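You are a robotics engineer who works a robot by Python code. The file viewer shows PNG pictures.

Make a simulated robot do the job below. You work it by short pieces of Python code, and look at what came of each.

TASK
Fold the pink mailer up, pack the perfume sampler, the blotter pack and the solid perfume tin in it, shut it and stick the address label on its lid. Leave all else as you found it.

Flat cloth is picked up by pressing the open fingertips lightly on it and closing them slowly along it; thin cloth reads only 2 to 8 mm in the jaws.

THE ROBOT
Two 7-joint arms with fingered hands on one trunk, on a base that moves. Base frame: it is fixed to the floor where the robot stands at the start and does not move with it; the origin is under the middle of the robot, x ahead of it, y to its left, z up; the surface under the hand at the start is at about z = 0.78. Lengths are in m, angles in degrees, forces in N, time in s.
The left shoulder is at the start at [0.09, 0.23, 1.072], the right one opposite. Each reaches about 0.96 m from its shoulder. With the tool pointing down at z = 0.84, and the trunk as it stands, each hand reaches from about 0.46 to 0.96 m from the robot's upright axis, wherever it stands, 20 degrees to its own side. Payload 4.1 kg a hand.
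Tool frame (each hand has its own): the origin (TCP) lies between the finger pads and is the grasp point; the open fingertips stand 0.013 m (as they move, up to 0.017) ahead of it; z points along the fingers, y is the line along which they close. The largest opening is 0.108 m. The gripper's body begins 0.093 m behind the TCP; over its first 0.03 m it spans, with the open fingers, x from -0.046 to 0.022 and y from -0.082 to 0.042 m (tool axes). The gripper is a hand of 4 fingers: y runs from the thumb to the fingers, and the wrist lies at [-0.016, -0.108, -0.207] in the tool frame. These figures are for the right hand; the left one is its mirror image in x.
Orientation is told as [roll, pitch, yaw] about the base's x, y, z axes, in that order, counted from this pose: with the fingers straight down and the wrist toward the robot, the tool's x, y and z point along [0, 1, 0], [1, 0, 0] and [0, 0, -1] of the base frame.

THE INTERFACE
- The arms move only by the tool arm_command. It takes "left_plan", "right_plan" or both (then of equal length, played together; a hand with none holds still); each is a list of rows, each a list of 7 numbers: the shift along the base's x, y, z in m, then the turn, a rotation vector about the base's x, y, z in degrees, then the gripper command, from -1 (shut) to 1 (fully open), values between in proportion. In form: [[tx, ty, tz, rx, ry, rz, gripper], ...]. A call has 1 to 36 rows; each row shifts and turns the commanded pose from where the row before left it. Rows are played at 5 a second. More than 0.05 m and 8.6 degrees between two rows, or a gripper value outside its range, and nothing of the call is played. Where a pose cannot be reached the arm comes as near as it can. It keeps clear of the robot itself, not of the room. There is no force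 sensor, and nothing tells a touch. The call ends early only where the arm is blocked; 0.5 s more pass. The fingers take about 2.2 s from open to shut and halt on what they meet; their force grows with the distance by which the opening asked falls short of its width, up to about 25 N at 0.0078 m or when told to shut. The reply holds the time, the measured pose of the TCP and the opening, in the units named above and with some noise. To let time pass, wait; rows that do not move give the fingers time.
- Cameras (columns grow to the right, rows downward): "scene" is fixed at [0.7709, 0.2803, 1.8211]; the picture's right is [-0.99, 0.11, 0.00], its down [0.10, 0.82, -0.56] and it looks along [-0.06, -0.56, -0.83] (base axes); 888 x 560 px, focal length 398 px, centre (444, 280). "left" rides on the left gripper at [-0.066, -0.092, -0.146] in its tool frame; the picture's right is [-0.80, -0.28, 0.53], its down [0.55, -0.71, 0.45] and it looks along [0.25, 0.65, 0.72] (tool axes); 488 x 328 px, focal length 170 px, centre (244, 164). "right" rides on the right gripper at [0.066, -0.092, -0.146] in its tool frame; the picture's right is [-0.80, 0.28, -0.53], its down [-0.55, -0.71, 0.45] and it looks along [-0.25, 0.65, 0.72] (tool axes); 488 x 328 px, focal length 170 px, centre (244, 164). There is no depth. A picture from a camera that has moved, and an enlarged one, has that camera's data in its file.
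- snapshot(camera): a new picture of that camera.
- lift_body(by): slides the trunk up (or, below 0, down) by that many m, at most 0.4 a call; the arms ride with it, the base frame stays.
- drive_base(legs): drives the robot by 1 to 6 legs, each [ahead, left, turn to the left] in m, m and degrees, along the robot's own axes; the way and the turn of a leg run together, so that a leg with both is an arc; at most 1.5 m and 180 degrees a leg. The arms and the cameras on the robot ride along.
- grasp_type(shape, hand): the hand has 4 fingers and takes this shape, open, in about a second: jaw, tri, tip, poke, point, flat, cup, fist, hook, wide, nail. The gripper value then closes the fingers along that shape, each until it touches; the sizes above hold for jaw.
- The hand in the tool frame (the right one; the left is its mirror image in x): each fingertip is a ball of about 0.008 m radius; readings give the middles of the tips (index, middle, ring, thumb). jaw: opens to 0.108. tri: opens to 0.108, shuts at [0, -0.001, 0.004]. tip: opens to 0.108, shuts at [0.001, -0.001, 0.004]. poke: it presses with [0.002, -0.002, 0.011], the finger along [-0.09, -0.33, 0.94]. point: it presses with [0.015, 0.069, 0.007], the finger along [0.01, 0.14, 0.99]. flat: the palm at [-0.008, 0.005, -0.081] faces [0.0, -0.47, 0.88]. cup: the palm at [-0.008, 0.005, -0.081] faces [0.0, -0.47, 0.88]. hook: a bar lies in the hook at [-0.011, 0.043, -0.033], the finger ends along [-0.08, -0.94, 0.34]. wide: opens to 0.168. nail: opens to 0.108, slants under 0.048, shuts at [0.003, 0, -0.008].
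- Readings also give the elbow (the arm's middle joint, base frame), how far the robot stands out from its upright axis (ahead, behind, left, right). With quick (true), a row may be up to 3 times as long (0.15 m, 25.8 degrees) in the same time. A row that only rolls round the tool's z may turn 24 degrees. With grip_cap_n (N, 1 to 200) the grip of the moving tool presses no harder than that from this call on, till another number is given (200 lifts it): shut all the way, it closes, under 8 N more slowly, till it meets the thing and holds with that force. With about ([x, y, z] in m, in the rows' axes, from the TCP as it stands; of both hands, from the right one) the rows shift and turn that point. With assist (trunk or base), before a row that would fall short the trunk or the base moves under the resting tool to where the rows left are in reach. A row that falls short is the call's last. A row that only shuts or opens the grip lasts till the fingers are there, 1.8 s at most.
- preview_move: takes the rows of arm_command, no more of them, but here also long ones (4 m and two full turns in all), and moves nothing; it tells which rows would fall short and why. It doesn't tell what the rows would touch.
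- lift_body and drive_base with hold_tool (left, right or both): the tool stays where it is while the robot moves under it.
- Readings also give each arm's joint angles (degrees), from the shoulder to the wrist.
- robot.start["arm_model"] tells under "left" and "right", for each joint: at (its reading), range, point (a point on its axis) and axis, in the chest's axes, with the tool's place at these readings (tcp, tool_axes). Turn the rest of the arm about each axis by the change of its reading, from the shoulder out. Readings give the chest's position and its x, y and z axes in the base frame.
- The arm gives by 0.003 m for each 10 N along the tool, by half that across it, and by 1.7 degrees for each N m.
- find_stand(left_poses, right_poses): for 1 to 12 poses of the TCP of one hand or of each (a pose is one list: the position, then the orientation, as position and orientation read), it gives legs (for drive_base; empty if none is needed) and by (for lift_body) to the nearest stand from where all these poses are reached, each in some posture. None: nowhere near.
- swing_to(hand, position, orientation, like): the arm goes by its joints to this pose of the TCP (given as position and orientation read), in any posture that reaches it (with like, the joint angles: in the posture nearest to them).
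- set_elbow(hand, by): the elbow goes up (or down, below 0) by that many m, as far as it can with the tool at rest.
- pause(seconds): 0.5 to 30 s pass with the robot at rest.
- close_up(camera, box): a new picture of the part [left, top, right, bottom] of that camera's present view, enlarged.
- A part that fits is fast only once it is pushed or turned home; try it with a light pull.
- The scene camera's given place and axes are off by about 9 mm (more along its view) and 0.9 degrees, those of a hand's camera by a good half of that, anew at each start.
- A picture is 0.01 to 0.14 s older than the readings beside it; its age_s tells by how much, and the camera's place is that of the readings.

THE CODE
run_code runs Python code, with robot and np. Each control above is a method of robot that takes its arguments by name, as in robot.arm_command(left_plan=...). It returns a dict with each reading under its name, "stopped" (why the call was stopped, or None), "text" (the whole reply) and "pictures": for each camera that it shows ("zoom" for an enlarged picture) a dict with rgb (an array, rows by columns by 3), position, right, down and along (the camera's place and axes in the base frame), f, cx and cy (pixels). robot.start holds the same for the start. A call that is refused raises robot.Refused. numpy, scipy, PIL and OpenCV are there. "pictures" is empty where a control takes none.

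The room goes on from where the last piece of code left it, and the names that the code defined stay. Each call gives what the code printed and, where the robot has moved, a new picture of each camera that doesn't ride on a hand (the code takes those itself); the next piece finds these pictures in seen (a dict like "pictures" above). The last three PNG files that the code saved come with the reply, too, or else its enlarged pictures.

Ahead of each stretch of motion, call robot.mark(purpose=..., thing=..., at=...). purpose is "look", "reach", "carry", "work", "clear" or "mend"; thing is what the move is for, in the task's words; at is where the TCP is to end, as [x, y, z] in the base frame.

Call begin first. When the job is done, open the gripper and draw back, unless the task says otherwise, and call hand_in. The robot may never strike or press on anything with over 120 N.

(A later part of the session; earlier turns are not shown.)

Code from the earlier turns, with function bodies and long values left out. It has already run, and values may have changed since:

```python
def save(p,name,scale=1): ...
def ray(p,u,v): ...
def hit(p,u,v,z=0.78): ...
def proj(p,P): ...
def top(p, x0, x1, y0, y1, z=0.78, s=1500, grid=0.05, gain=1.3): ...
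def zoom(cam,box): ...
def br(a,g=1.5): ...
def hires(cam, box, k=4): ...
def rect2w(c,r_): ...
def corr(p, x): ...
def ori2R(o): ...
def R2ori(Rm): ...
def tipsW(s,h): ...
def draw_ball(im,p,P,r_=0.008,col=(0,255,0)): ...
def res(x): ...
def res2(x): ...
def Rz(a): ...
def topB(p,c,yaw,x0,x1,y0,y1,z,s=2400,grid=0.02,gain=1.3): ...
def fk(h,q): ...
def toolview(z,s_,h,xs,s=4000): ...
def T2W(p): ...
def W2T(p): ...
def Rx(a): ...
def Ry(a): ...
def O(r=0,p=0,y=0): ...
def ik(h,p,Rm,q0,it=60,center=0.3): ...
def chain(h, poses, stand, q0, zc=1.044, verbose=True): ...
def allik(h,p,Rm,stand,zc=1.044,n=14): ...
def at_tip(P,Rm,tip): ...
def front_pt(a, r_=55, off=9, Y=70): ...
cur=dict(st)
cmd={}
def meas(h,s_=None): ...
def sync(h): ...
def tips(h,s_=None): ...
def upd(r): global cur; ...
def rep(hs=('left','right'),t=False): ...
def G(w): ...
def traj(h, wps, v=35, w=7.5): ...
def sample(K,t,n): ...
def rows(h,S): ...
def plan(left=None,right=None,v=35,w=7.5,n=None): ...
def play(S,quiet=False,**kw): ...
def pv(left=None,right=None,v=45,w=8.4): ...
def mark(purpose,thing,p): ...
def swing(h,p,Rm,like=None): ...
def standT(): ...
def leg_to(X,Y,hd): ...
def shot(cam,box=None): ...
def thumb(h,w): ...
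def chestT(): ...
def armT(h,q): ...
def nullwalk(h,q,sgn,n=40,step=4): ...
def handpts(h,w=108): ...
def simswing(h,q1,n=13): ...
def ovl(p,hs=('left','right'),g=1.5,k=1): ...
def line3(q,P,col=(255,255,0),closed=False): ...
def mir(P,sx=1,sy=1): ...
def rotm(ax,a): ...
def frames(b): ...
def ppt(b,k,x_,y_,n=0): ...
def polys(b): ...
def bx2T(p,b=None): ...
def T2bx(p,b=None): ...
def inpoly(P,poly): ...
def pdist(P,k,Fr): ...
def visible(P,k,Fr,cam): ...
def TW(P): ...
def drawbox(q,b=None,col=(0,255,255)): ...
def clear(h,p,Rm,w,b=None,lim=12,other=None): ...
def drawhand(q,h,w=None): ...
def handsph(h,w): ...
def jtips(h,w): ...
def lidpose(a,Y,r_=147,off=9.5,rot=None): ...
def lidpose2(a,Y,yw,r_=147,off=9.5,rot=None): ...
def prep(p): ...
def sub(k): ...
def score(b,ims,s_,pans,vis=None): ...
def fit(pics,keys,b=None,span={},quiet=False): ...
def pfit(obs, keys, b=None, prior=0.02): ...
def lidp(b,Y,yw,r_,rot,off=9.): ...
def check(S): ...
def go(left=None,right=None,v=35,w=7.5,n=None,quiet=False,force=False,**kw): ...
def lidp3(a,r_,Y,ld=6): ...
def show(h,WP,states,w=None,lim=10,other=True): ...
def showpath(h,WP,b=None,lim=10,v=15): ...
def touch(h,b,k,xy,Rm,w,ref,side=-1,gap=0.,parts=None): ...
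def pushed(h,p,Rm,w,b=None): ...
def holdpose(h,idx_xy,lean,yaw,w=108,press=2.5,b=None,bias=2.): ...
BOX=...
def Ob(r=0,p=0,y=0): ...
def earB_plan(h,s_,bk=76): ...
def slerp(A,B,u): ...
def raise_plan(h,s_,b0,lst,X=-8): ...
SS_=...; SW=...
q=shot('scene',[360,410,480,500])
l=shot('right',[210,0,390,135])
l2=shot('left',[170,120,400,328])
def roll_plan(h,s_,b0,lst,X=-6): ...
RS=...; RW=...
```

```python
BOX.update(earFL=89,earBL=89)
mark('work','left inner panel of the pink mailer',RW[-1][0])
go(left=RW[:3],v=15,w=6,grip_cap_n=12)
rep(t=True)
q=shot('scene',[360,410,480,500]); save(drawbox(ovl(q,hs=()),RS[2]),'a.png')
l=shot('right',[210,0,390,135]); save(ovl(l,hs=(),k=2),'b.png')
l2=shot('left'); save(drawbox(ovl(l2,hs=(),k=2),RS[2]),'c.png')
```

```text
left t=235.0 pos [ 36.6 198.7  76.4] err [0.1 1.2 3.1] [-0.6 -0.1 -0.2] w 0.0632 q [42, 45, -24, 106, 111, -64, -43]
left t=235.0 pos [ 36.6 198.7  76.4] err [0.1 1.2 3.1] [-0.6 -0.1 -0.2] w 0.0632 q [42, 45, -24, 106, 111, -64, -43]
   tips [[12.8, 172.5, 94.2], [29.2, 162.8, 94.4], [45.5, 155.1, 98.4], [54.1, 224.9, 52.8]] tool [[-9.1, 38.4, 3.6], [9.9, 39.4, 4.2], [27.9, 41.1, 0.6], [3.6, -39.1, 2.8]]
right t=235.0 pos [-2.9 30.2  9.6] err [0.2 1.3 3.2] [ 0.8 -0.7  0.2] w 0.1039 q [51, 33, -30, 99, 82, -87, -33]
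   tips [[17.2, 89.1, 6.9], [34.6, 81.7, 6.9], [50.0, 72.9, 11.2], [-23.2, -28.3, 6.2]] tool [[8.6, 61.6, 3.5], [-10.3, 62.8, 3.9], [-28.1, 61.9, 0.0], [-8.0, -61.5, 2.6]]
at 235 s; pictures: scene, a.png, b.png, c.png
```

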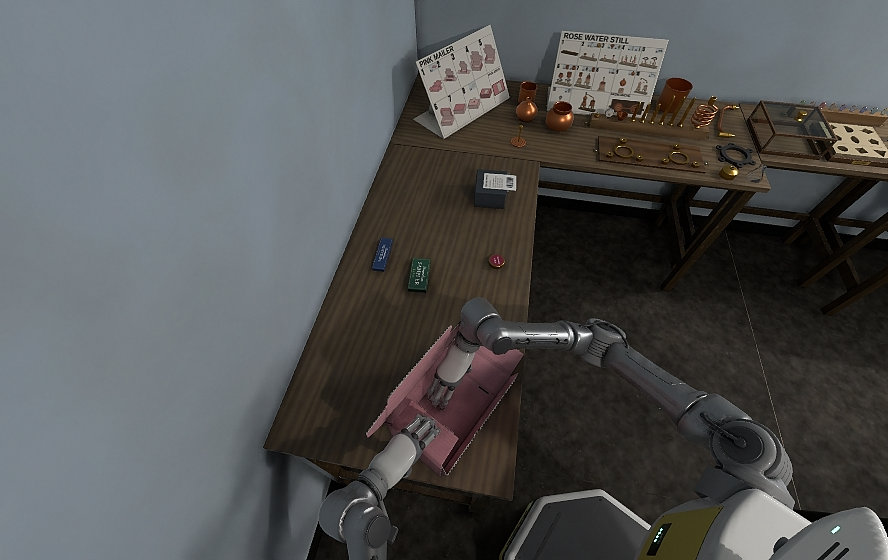

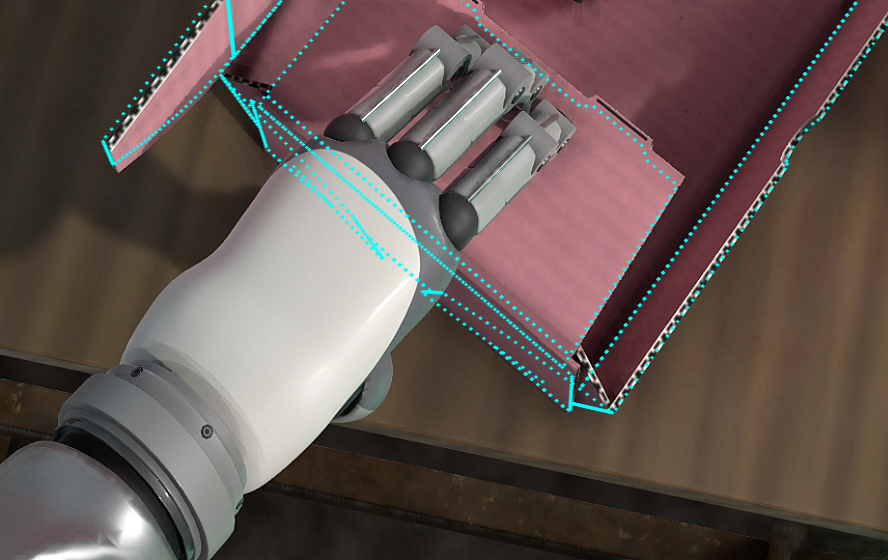

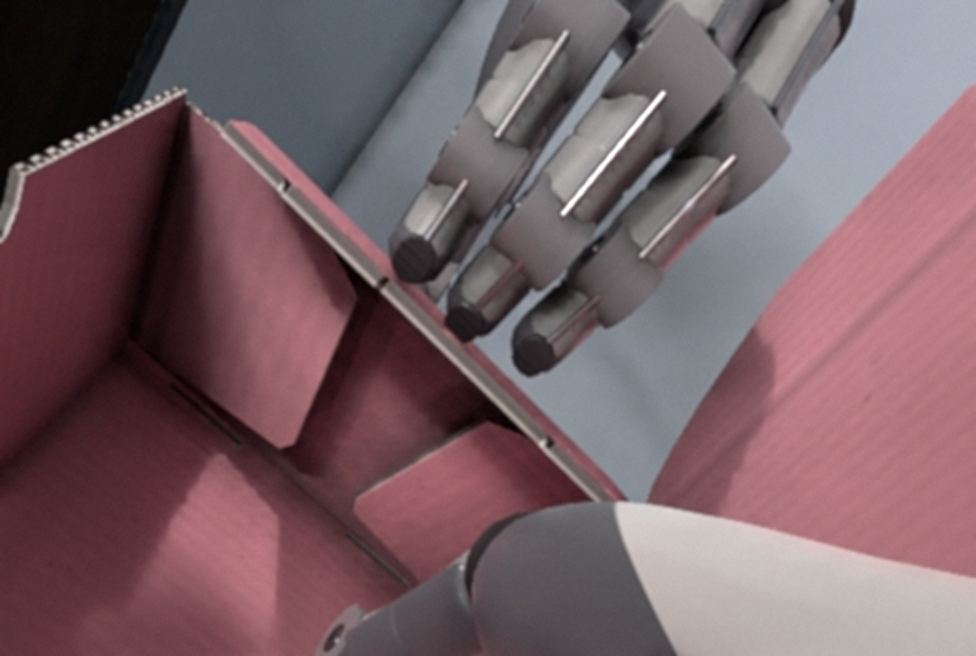

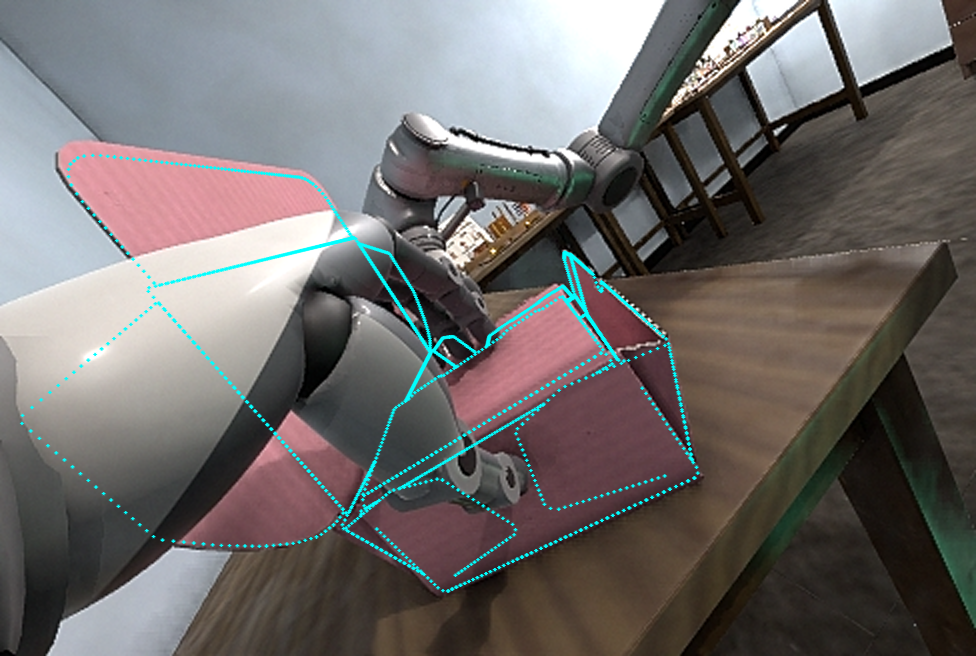

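```python
qa=ovl(q,hs=()); qb=ovl(l,hs=(),k=2); qc=ovl(l2,hs=(),k=2)
bb=pfit([(qb,'earFL',(-81.5,188),(290,447)),(qb,'earFL',(-129.2,189.5),(355,295)),(qb,'earBL',(81.5,188),(356,505)),(qb,'earBL',(129.2,189.5),(487,422)),(qb,'front',(-147,118),(185,95)),(qb,'innerL',(-70.4,267.3),(225,127)),(qa,'innerL',(-70.4,267.3),(684,177)),(qc,'innerL',(-70.4,267.3),(556,284)),(qc,'sideL',(-78,192),(618,362))],['front','back','earFL','earBL','sideL','stripL','innerL'],RS[2])
go(left=RW[3:5],v=9,w=4)
rep(t=True)
q=shot('scene',[360,410,480,500]); save(drawbox(ovl(q,hs=()),RS[4]),'a.png')
l=shot('right',[210,0,390,135]); save(ovl(l,hs=(),k=2),'b.png')
l2=shot('left'); save(drawbox(ovl(l2,hs=(),k=2),RS[4]),'c.png')
```

```text
{'front': 74.5, 'back': 74.9, 'earFL': 111.7, 'earBL': 111.3, 'sideL': 94.3, 'stripL': 60.7, 'innerL': 10.7} res mm [1.  0.9 0.4 0.3 2.3 1.4 0.8 2.6 3.1]
left t=236.9 pos [ 37.8 197.5  77.3] err [ 0.  -2.7 29. ] [-4.1  1.6 -0.1] w 0.0528 q [53, 47, -34, 108, 100, -71, -30]
left t=236.9 pos [ 37.8 197.5  77.3] err [ 0.  -2.7 29. ] [-4.1  1.6 -0.1] w 0.0528 q [53, 47, -34, 108, 100, -71, -30]
   tips [[13.5, 169.3, 82.3], [29.7, 160.5, 82.7], [49.5, 161.8, 84.0], [52.0, 221.2, 69.1]] tool [[-8.9, 36.4, 2.9], [9.5, 36.9, 2.8], [26.6, 27.3, -0.6], [1.8, -28.7, 2.0]]
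right t=236.9 pos [-3.2 29.1 12.6] err [-0.2  0.2  6.2] [ 0.5 -0.8 -0.3] w 0.1042 q [51, 33, -31, 99, 81, -86, -33]
   tips [[17.3, 87.9, 9.6], [34.7, 80.3, 9.7], [50.0, 71.4, 14.1], [-24.1, -29.2, 9.5]] tool [[8.6, 61.6, 3.5], [-10.3, 62.8, 3.9], [-28.1, 61.9, 0.0], [-8.0, -61.5, 2.6]]
at 237 s; pictures: scene, a.png, b.png, c.png
```

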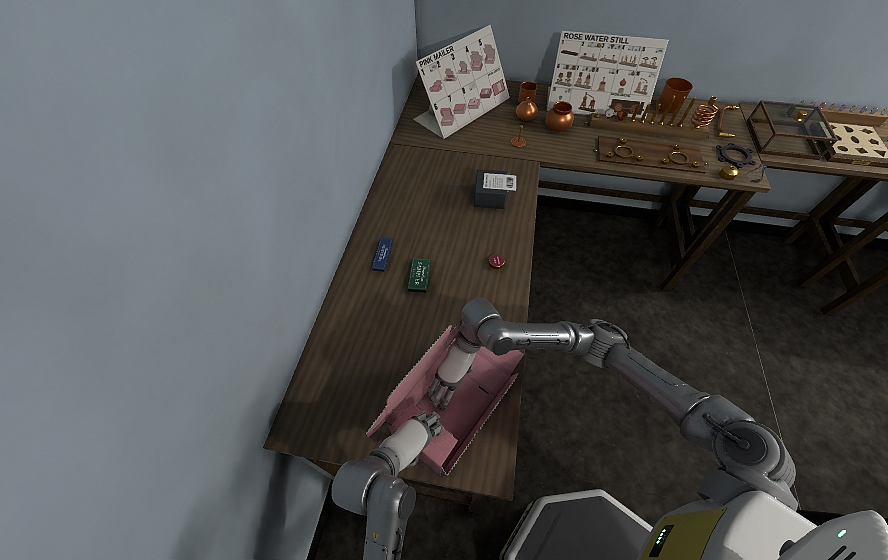

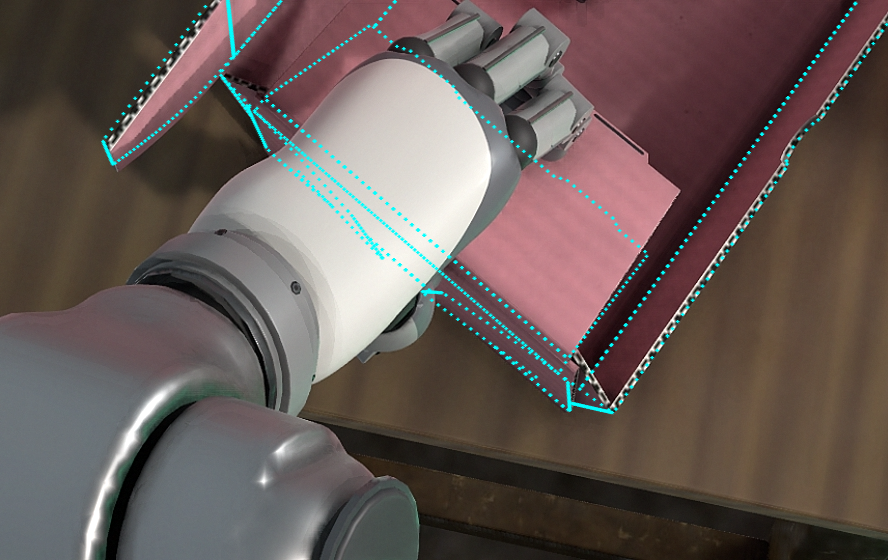

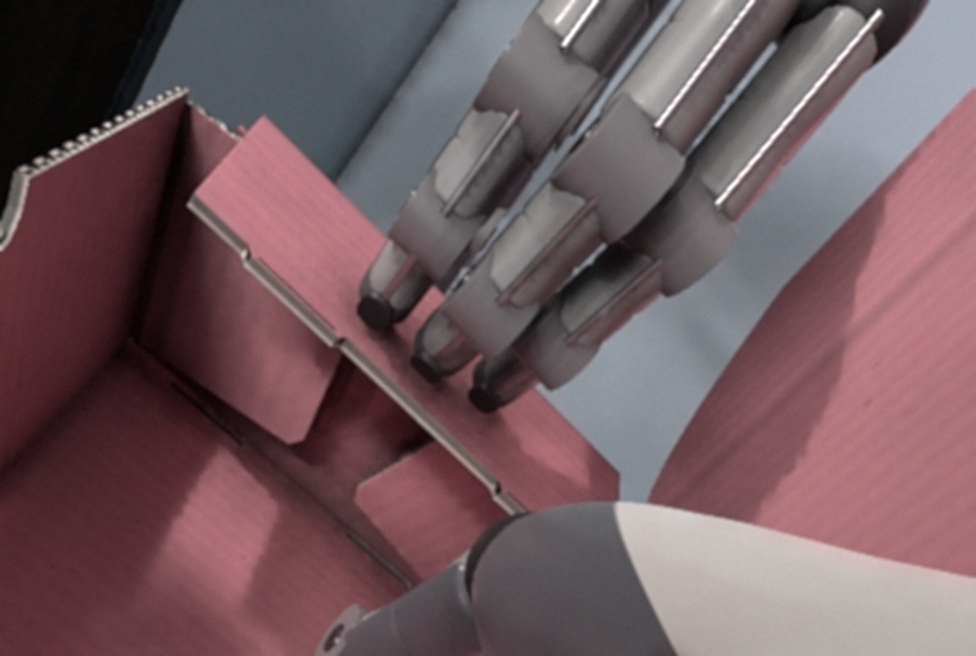

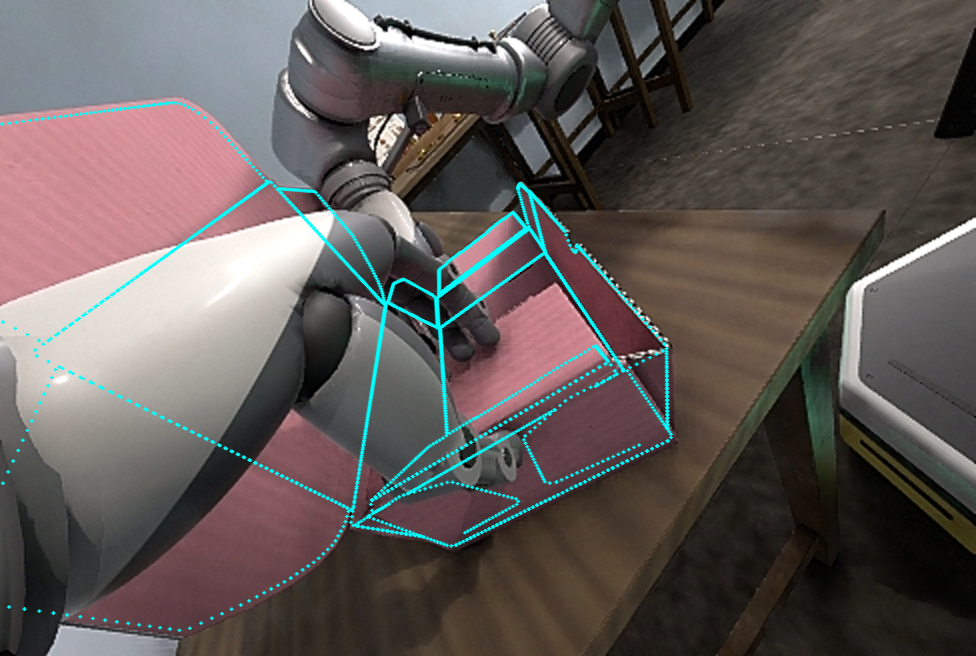

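```python
pR=RW[3][0]+[0,0,17]+Rz(BOX['yaw'])@[-4,0,0]
mark('mend','left inner panel of the pink mailer',pR)
go(left=[(RW[4][0]+[0,0,26],slerp(RW[4][1],RW[3][1],0.4),G(50)),(pR,RW[3][1],G(56))],v=15,w=5)
rep(t=True)
q=shot('scene',[340,300,600,550]); qa=ovl(q); save(qa,'a.png')
l=shot('right',[210,0,390,135]); qb=ovl(l,hs=(),k=2); save(qb,'b.png')
l2=shot('left'); qc=ovl(l2,hs=(),k=2); save(qc,'c.png')
```

```text
left t=238.2 pos [ 33.3 198.   80.7] err [ 0.7 -0.7  3.4] [0.1 0.1 0.1] w 0.0564 q [49, 47, -30, 109, 103, -68, -33]
left t=238.2 pos [ 33.3 198.   80.7] err [ 0.7 -0.7  3.4] [0.1 0.1 0.1] w 0.0564 q [49, 47, -30, 109, 103, -68, -33]
   tips [[9.3, 170.9, 88.3], [27.0, 161.6, 89.6], [42.9, 156.0, 92.7], [51.8, 226.4, 65.9]] tool [[-9.2, 35.5, 4.9], [10.8, 36.2, 3.7], [27.5, 35.2, 0.0], [3.7, -36.8, 2.4]]
right t=238.2 pos [-2.2 29.5 11. ] err [0.9 0.5 4.6] [ 0.7 -0.6 -0.1] w 0.1036 q [51, 33, -30, 99, 82, -87, -33]
   tips [[18.2, 88.3, 8.2], [34.7, 81.0, 8.0], [50.9, 71.9, 12.5], [-22.9, -28.9, 7.7]] tool [[8.6, 61.6, 3.5], [-9.4, 62.6, 4.1], [-28.1, 61.9, 0.0], [-8.0, -61.5, 2.6]]
at 238 s; pictures: scene, a.png, b.png, c.png
```

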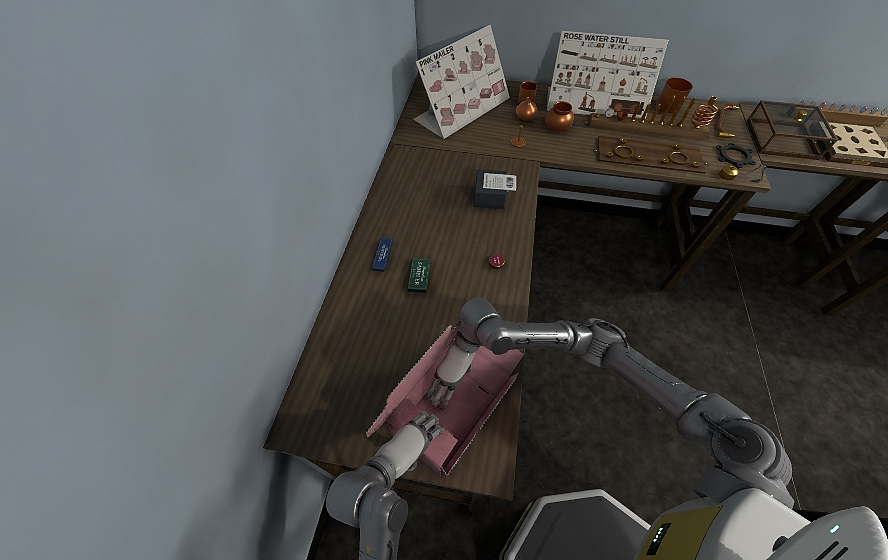

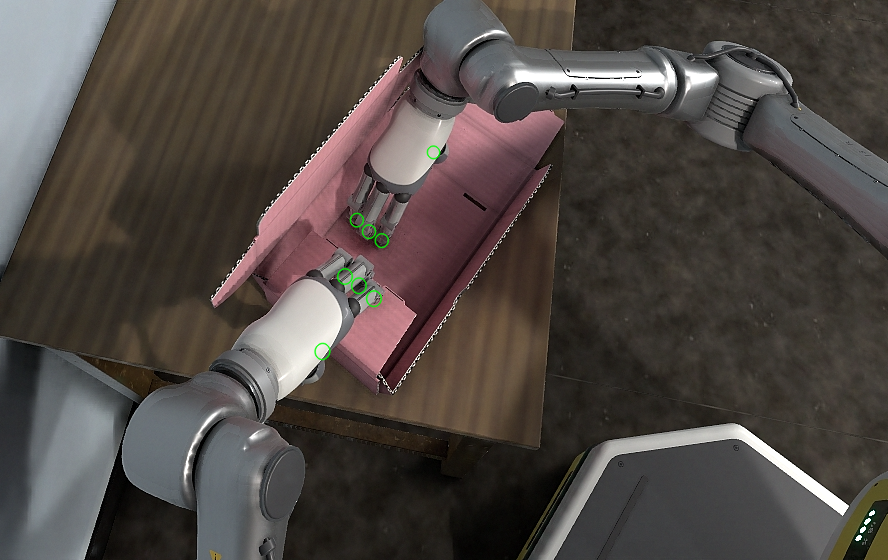

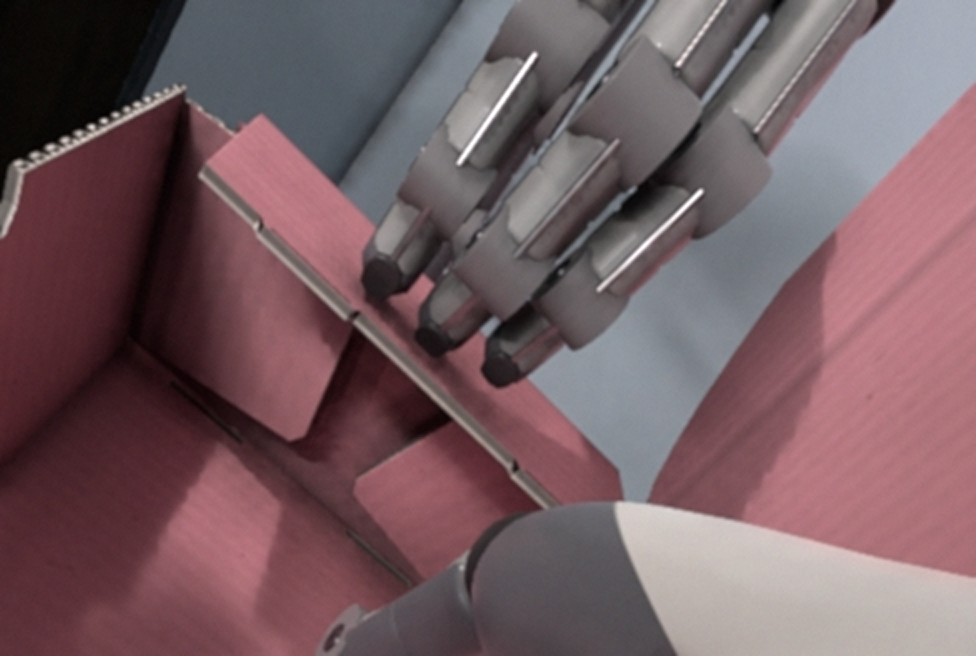

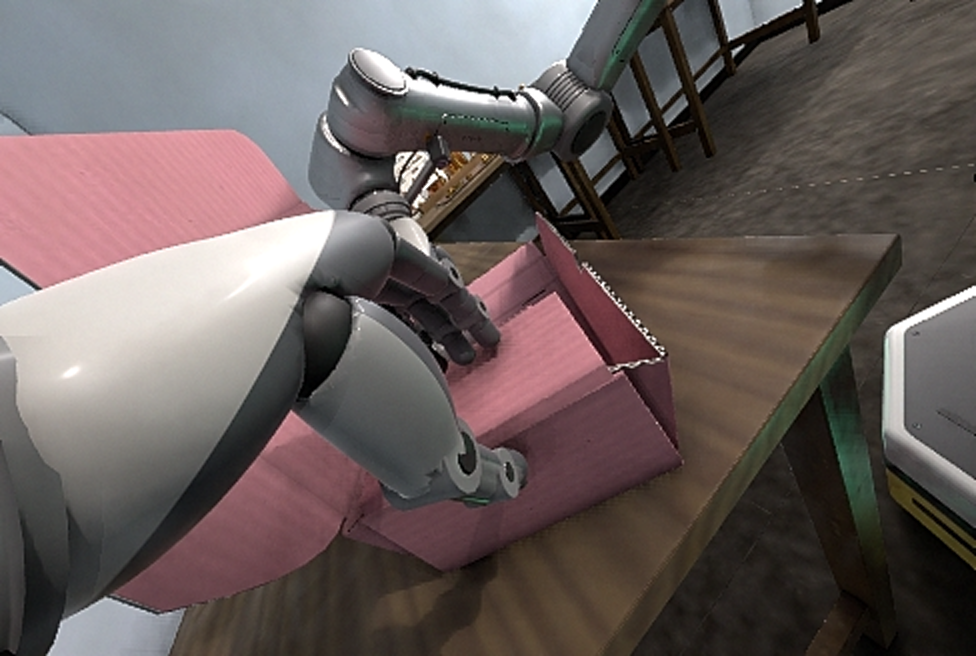

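```python
BOX.update(front=74,earFL=110,earBL=110,sideL=94,stripL=62,innerL=22)
pc,Rc=cmd['right']
RF=Ob(0,-4,0)
def fw(a,z,Y=-30,b=None): # point of the front wall at height z along it
    b=dict(b or BOX,front=a); return ppt(b,'front',-76-z,Y)
WPr=[(pc+[0,0,30]+Rz(BOX['yaw'])@[-10,10,0],slerp(Rc,RF,0.08),G(85)),(bx2T([-40,-50,92]),slerp(Rc,RF,0.35),G(55)),(bx2T([-85,-40,105]),slerp(Rc,RF,0.8),G(40)),(bx2T([-96,-30,88]),RF,G(36)),(fw(74,52),RF,G(30))]
showpath('right',WPr,lim=10)
pv(right=WPr)
q_=chain('right',[(str(i),w_[0],w_[1]) for i,w_ in enumerate(WPr)],standT(),cur['right_joint angles'])
for bk,ld in[(91,29),(88,27),(85,25)]:
    b=dict(BOX,back=bk,lid=ld); print(bk,ld,'L:',clear('left',*cmd['left'],56,b,lim=15),'| R:',clear('right',WPr[-1][0],RF,10,b,lim=15))
    print('    end L:',clear('left',RW[-1][0],RW[-1][1],8,dict(b,sideL=90,stripL=90,innerL=90,front=90,earFL=90,earBL=90),lim=10))
```

```text
0 [-5. 35. 20.] index/base 9, wrist/wingR -5
1 [-7. 41. 33.] wrist/wingR 7
13 rows: every row is in reach
right fingertips at the last pose, as now bent (base frame): [[0.705, 0.003, 0.833], [0.693, -0.01, 0.832], [0.679, -0.023, 0.836], [0.606, 0.078, 0.825]]
0          [ 64  48 -53 104  92 -65 -21] err 0.000 0.0 margin 40 elbow [-377 -177  200] wrist [-59 -55 243]
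1          [ 70  57 -61 125  71 -59  26] err 0.000 0.0 margin 18 elbow [-411 -202  254] wrist [-143    8  296]
2          [ 80  55 -76 140  47 -81  88] err 0.000 0.0 margin 4 elbow [-378 -186  298] wrist [-208  111  305]
3          [ 87  48 -85 141  47 -93 112] err 0.000 0.0 margin 3 elbow [-335 -156  318] wrist [-209  161  287]
4          [ 78  46 -84 138  40 -95 110] err 0.000 0.0 margin 5 elbow [-334 -158  263] wrist [-204  158  247]
91 29 L: palm/lid -14, palm/tuck 6, palm/wingL -16, thumb/sideL 5, thumb/stripL 8, index/innerL 3 | R: middle/front 3
    end L: palm/lid -1, flange/wingL -24, thumb/earFL 3, ring/earBL 5, thumb/sideL 1, thumb/stripL 10, index/innerL 1
88 27 L: palm/lid -0, palm/tuck 11, palm/wingL -2, thumb/sideL 5, thumb/stripL 8, index/innerL 3 | R: middle/front 3
    end L: flange/wingL -11, thumb/earFL 3, ring/earBL 5, thumb/sideL 1, thumb/stripL 10, index/innerL 1
85 25 L: palm/lid 14, flange/wingL 13, thumb/sideL 5, thumb/stripL 8, index/innerL 3 | R: middle/front 3
    end L: flange/wingL 3, thumb/earFL 3, ring/earBL 5, thumb/sideL 1, thumb/stripL 10, index/innerL 1
at 238 s; pictures: scene
```

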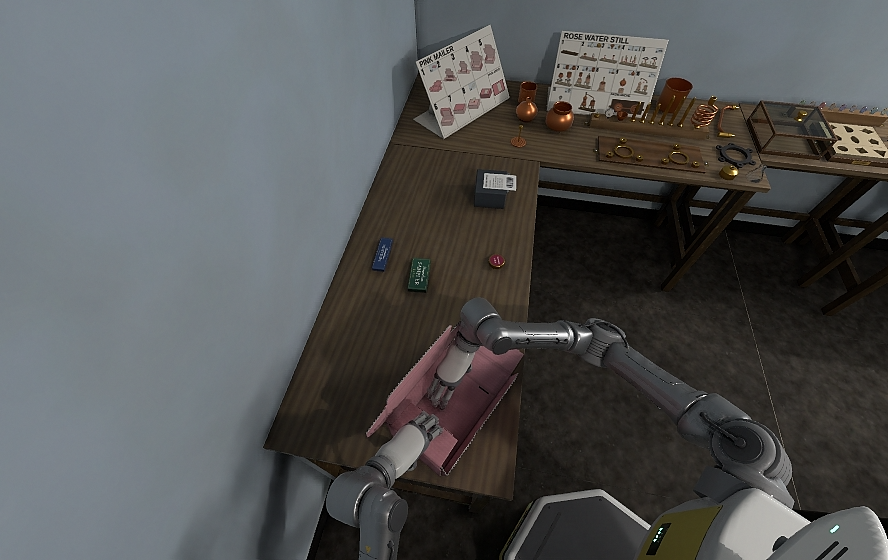

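```python
def lean(Rm,a,b=None):
    b=b or BOX; return Rz(b['yaw'])@Ry(-a)@Rz(-b['yaw'])@Rm
RF=Ob(28,-6,0)
WPr=[(pc+[0,0,30]+Rz(BOX['yaw'])@[-10,10,0],slerp(Rc,RF,0.08),G(85)),(bx2T([-40,-55,92]),slerp(Rc,RF,0.35),G(55)),(bx2T([-85,-48,108]),slerp(Rc,RF,0.8),G(40)),(bx2T([-96,-42,92]),RF,G(36)),(fw(74,52,-26),RF,G(30))]
showpath('right',WPr,lim=10)
pl,Rl=cmd['left']; ti=jtips('left',56)[0]; Rl2=lean(Rl,7); pl2=pl+Rl@ti-Rl2@ti
pv(right=WPr,left=[(pl2,Rl2,G(56))])
q_=chain('right',[(str(i),w_[0],w_[1]) for i,w_ in enumerate(WPr)],standT(),cur['right_joint angles'])
for bk,ld in[(91,29),(88,27)]:
    b=dict(BOX,back=bk,lid=ld); print(bk,ld,'L:',clear('left',pl2,Rl2,56,b,lim=15),'| R:',clear('right',WPr[-1][0],RF,10,b,lim=15,other=(pl2,Rl2,56)))
```

```text
0 [-5. 35. 20.] thumb/base 9, wrist/wingR -8, thumb/sideR 9
1 [-7. 41. 33.] wrist/wingR 2
13 rows: every row is in reach
left fingertips at the last pose, as now bent (base frame): [[0.764, 0.06, 0.869], [0.778, 0.047, 0.872], [0.79, 0.037, 0.878], [0.825, 0.098, 0.848]]
right fingertips at the last pose, as now bent (base frame): [[0.708, 0.007, 0.839], [0.698, -0.005, 0.83], [0.685, -0.019, 0.825], [0.611, 0.082, 0.82]]
0          [ 63  47 -51 102  94 -66 -22] err 0.000 0.0 margin 41 elbow [-378 -176  192] wrist [-57 -64 239]
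1          [ 62  58 -52 123  81 -55  18] err 0.000 0.0 margin 21 elbow [-435 -208  221] wrist [-144  -36  280]
2          [ 55  60 -54 141  43 -65  82] err 0.000 0.0 margin 3 elbow [-467 -213  193] wrist [-239   28  275]
3          [ 49  52 -54 142  30 -81 100] err 0.020 2.6 margin 2 elbow [-451 -191  136] wrist [-249   59  250]
4          [ 42  45 -54 140  23 -82  95] err 0.000 0.0 margin 3 elbow [-450 -160   76] wrist [-249   78  211]
91 29 L: palm/lid -6, palm/tuck 1, palm/wingL -7, thumb/sideL 5, thumb/stripL 7, index/innerL 3 | R: ring/front 2
88 27 L: palm/lid 9, palm/tuck 13, palm/wingL 8, thumb/sideL 5, thumb/stripL 7, index/innerL 3 | R: ring/front 2
at 238 s; pictures: scene
```

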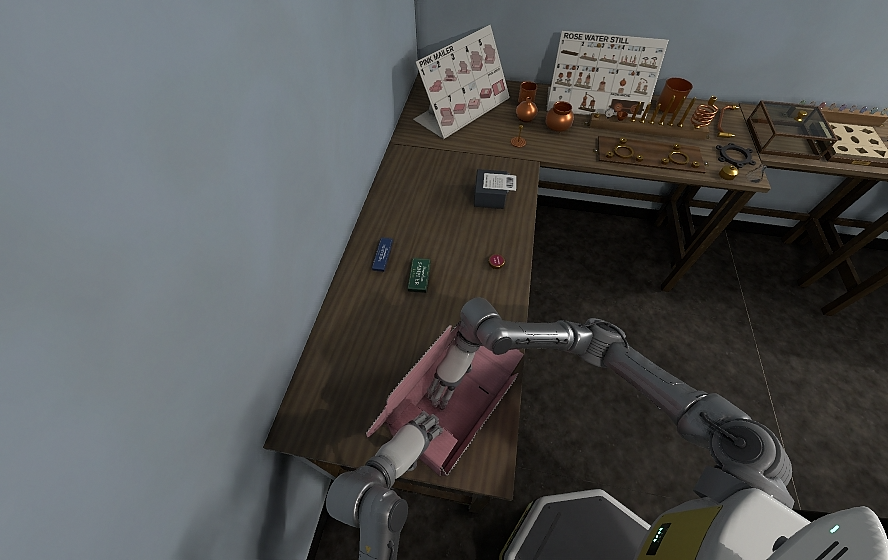

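```python
RF=Ob(14,2,0)
WPr=[(pc+[0,0,30]+Rz(BOX['yaw'])@[-12,10,0],slerp(Rc,RF,0.08),G(85)),(bx2T([-40,-55,90]),slerp(Rc,RF,0.35),G(55)),(bx2T([-78,-44,100]),slerp(Rc,RF,0.8),G(40)),(bx2T([-88,-38,88]),RF,G(40)),(fw(74,52,-28),RF,G(34))]
showpath('right',WPr,lim=10)
mark('reach','front wall of the pink mailer',WPr[-1][0])
go(right=WPr,left=[(pl2,Rl2,G(56),3),(pl2,Rl2,G(56))],v=28)
rep(t=True)
q=shot('scene',[340,300,600,550]); qa=ovl(q); save(qa,'a.png')
l=shot('right'); qb=ovl(l,hs=(),k=2); save(qb,'b.png')
l2=shot('left'); qc=ovl(l2,hs=(),k=2); save(qc,'c.png')
```

```text
0 [-6. 35. 20.] index/base 9, wrist/wingR -6, thumb/sideR 10
1 [-9. 42. 33.] wrist/wingR 5
left t=241.7 pos [ 34.3 198.6  80.3] err [0.9 0.4 1.9] [-0.1  0.3  0.1] w 0.0562 q [47, 49, -30, 114, 99, -64, -35]
right t=241.7 pos [-87.1 120.9  49.4] err [-0.5  1.9  1.1] [0.1 0.  0. ] w 0.0352 q [50, 37, -52, 139, 36, -103, 91]
left t=241.7 pos [ 34.3 198.6  80.3] err [0.9 0.4 1.9] [-0.1  0.3  0.1] w 0.0562 q [47, 49, -30, 114, 99, -64, -35]
   tips [[9.9, 171.4, 88.4], [27.0, 162.8, 90.6], [42.5, 157.5, 95.7], [53.8, 225.0, 65.2]] tool [[-8.5, 36.3, 3.7], [10.8, 36.2, 3.7], [27.5, 35.2, 0.0], [3.7, -35.7, 3.4]]
right t=241.7 pos [-87.1 120.9  49.4] err [-0.5  1.9  1.1] [0.1 0.  0. ] w 0.0352 q [50, 37, -52, 139, 36, -103, 91]
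   tips [[-61.4, 117.9, 47.0], [-69.9, 102.0, 42.1], [-75.6, 86.2, 41.7], [-107.4, 130.0, 48.2]] tool [[8.3, 24.4, 3.6], [-10.3, 24.2, 4.0], [-26.6, 26.2, 0.3], [-1.5, -22.1, 1.7]]
at 242 s; pictures: scene, a.png, b.png, c.png
```

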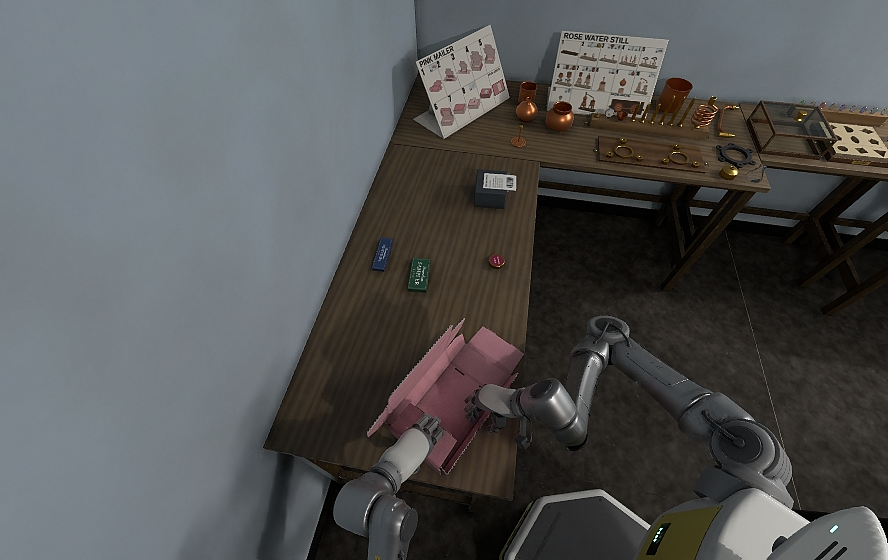

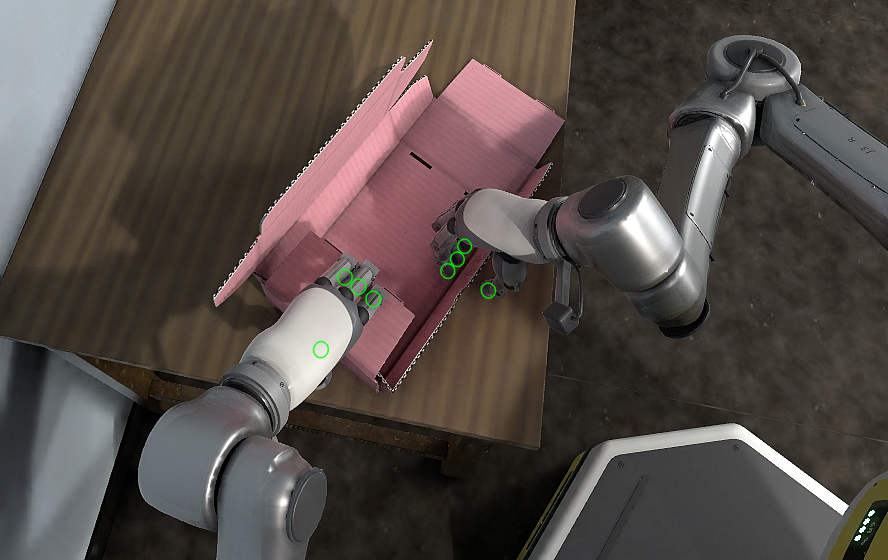

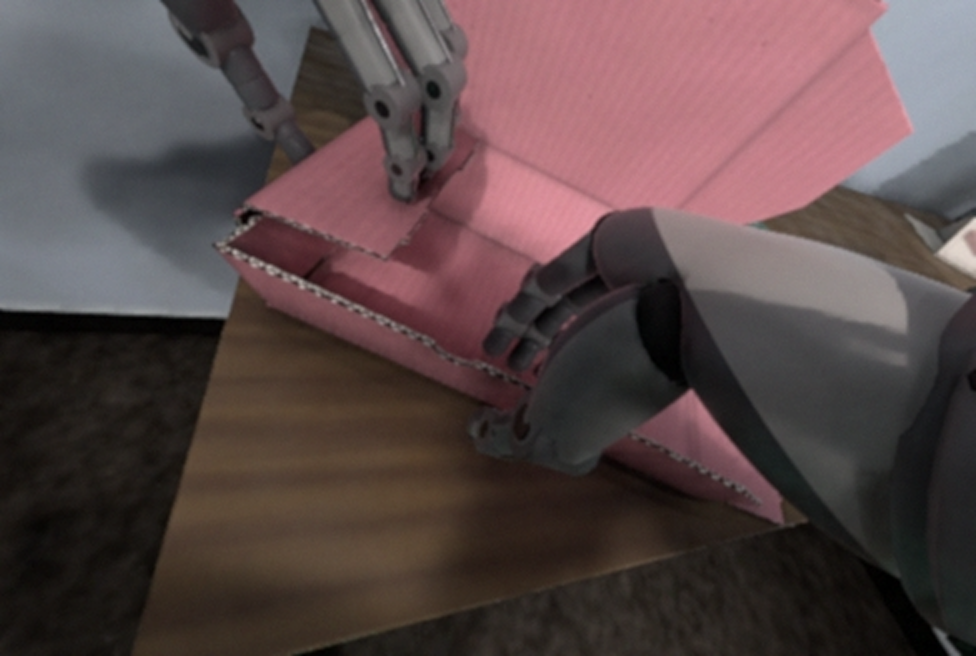

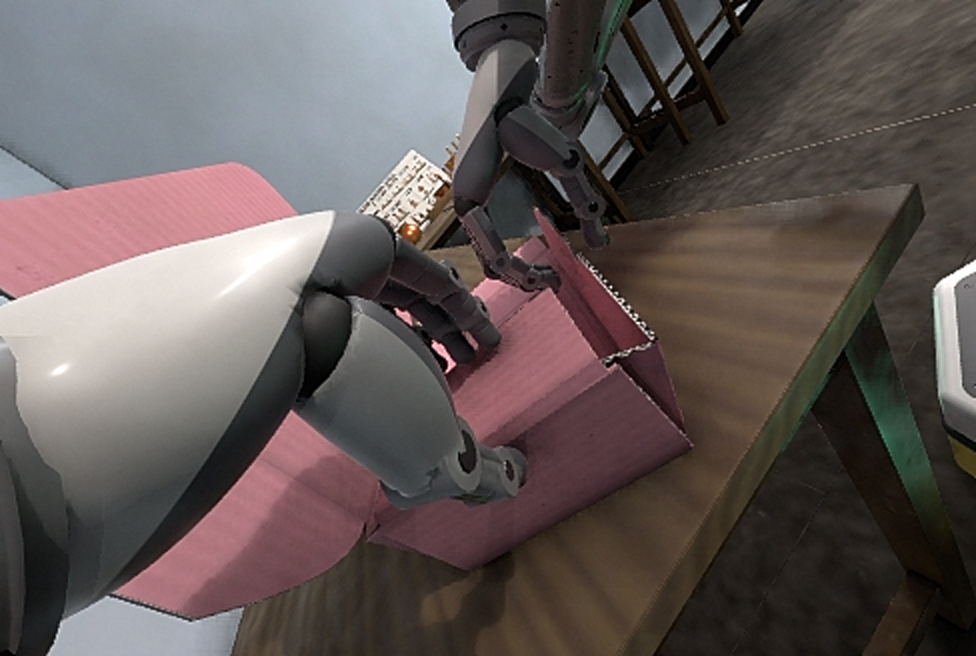

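```python
BOX.update(back=76,lid=23.5)
ey_=Rz(BOX['yaw'])@[0,1,0]; ex_=Rz(BOX['yaw'])@[1,0,0]
pl3=pl2+2.5*ey_-[0,0,1]
pF=fw(90,52,-28)-[0,0,3.5]
mark('work','front wall of the pink mailer',pF)
go(right=[(fw(76,52,-28)-[0,0,1],RF,-1)],left=[(pl3,Rl2,G(48))],grip_cap_n=10,n=4)
go(right=[(fw(76,52,-28)-[0,0,3],RF,-1,2),(fw(83,52,-28)-[0,0,3.5],RF,-1),(pF,RF,-1)],v=4)
rep(t=True)
q=shot('scene',[340,300,600,550]); qa=ovl(q); save(drawbox(ovl(q),dict(BOX,front=90,sideL=90)),'a.png')
l=shot('right'); qb=ovl(l,hs=(),k=2); save(qb,'b.png')
l2=shot('left'); qc=ovl(l2,hs=(),k=2); save(qc,'c.png')
```

```text
left t=244.7 pos [ 33.5 201.2  79.8] err [-1.1  0.7  2.4] [-0.1  0.3  0.1] w 0.0486 q [47, 49, -30, 113, 100, -64, -35]
right t=244.7 pos [-85.6 118.9  49.1] err [-0.5  0.7  1.3] [-0.2  0.   0.1] w 0.0017 q [50, 38, -52, 138, 35, -103, 91]
right t=246.3 pos [-72.5 112.7  48.2] err [1.4 0.2 1.4] [-0.1 -0.   0.1] w 0.0011 q [50, 37, -51, 136, 36, -101, 90]
left t=246.3 pos [ 33.1 201.1  79.6] err [-1.5  0.6  2.2] [-0.1  0.3  0.1] w 0.0467 q [47, 49, -30, 113, 100, -64, -35]
   tips [[10.5, 176.9, 85.0], [26.1, 169.0, 87.4], [41.5, 162.7, 94.6], [50.2, 224.3, 66.3]] tool [[-8.6, 32.0, 5.0], [9.1, 32.2, 4.7], [26.4, 32.7, -0.7], [3.2, -31.4, 3.0]]
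right t=246.3 pos [-72.5 112.7  48.2] err [1.4 0.2 1.4] [-0.1 -0.   0.1] w 0.0011 q [50, 37, -51, 136, 36, -101, 90]
   tips [[-63.0, 118.0, 45.8], [-70.7, 102.6, 42.3], [-79.4, 86.2, 42.1], [-79.9, 118.3, 45.8]] tool [[8.2, 6.1, 4.3], [-9.3, 6.3, 3.6], [-27.4, 5.9, -0.7], [1.0, -9.1, 3.0]]
at 246 s; pictures: scene, a.png, b.png, c.png
```

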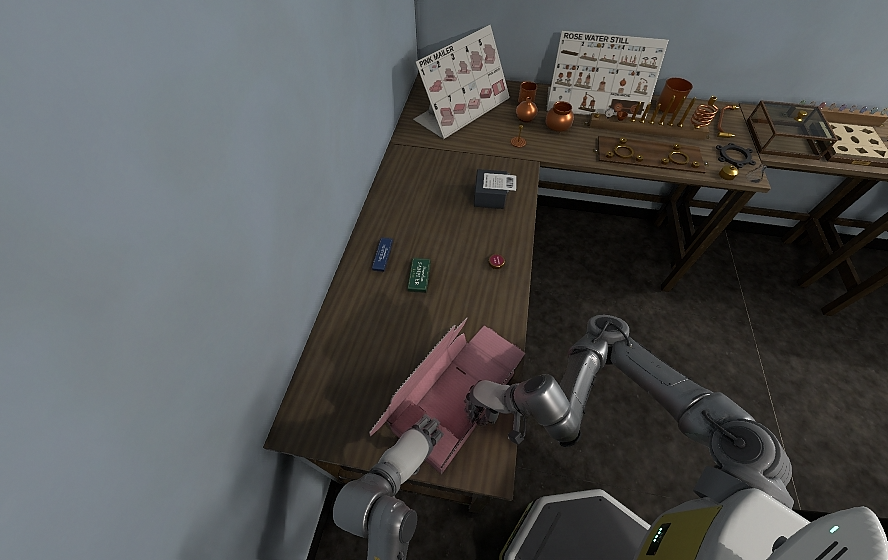

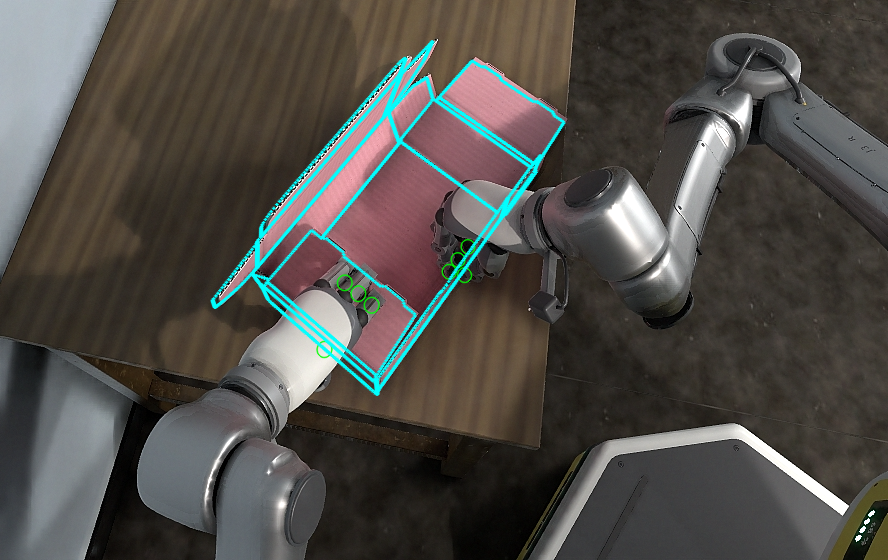

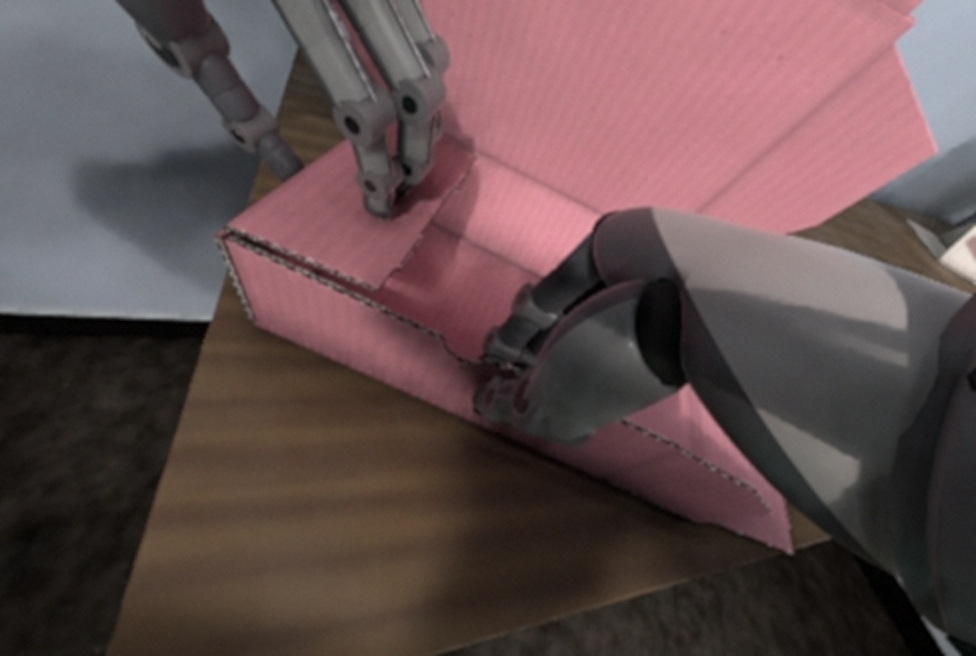

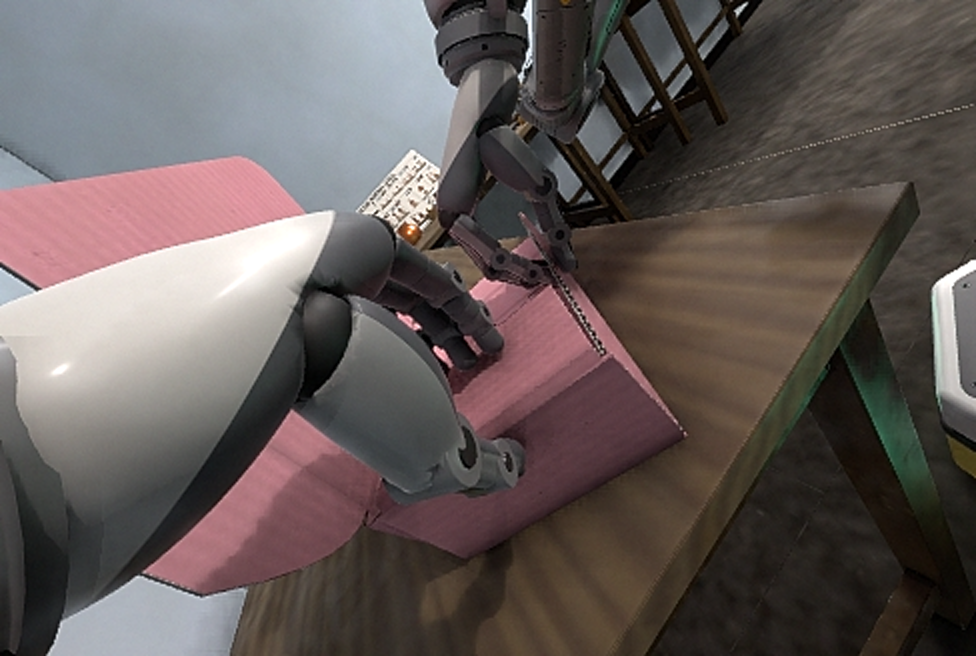

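```python
q=shot('scene',[355,385,475,480]); qa=ovl(q,hs=()); save(qa,'a.png')
l=shot('right',[90,30,300,170]); qb=ovl(l,hs=(),k=2); save(qb,'b.png')
q3=shot('scene',[420,305,540,390]); qd=ovl(q3,hs=()); save(qd,'c.png')
```

```text
at 246 s; pictures: a.png, b.png, c.png
```

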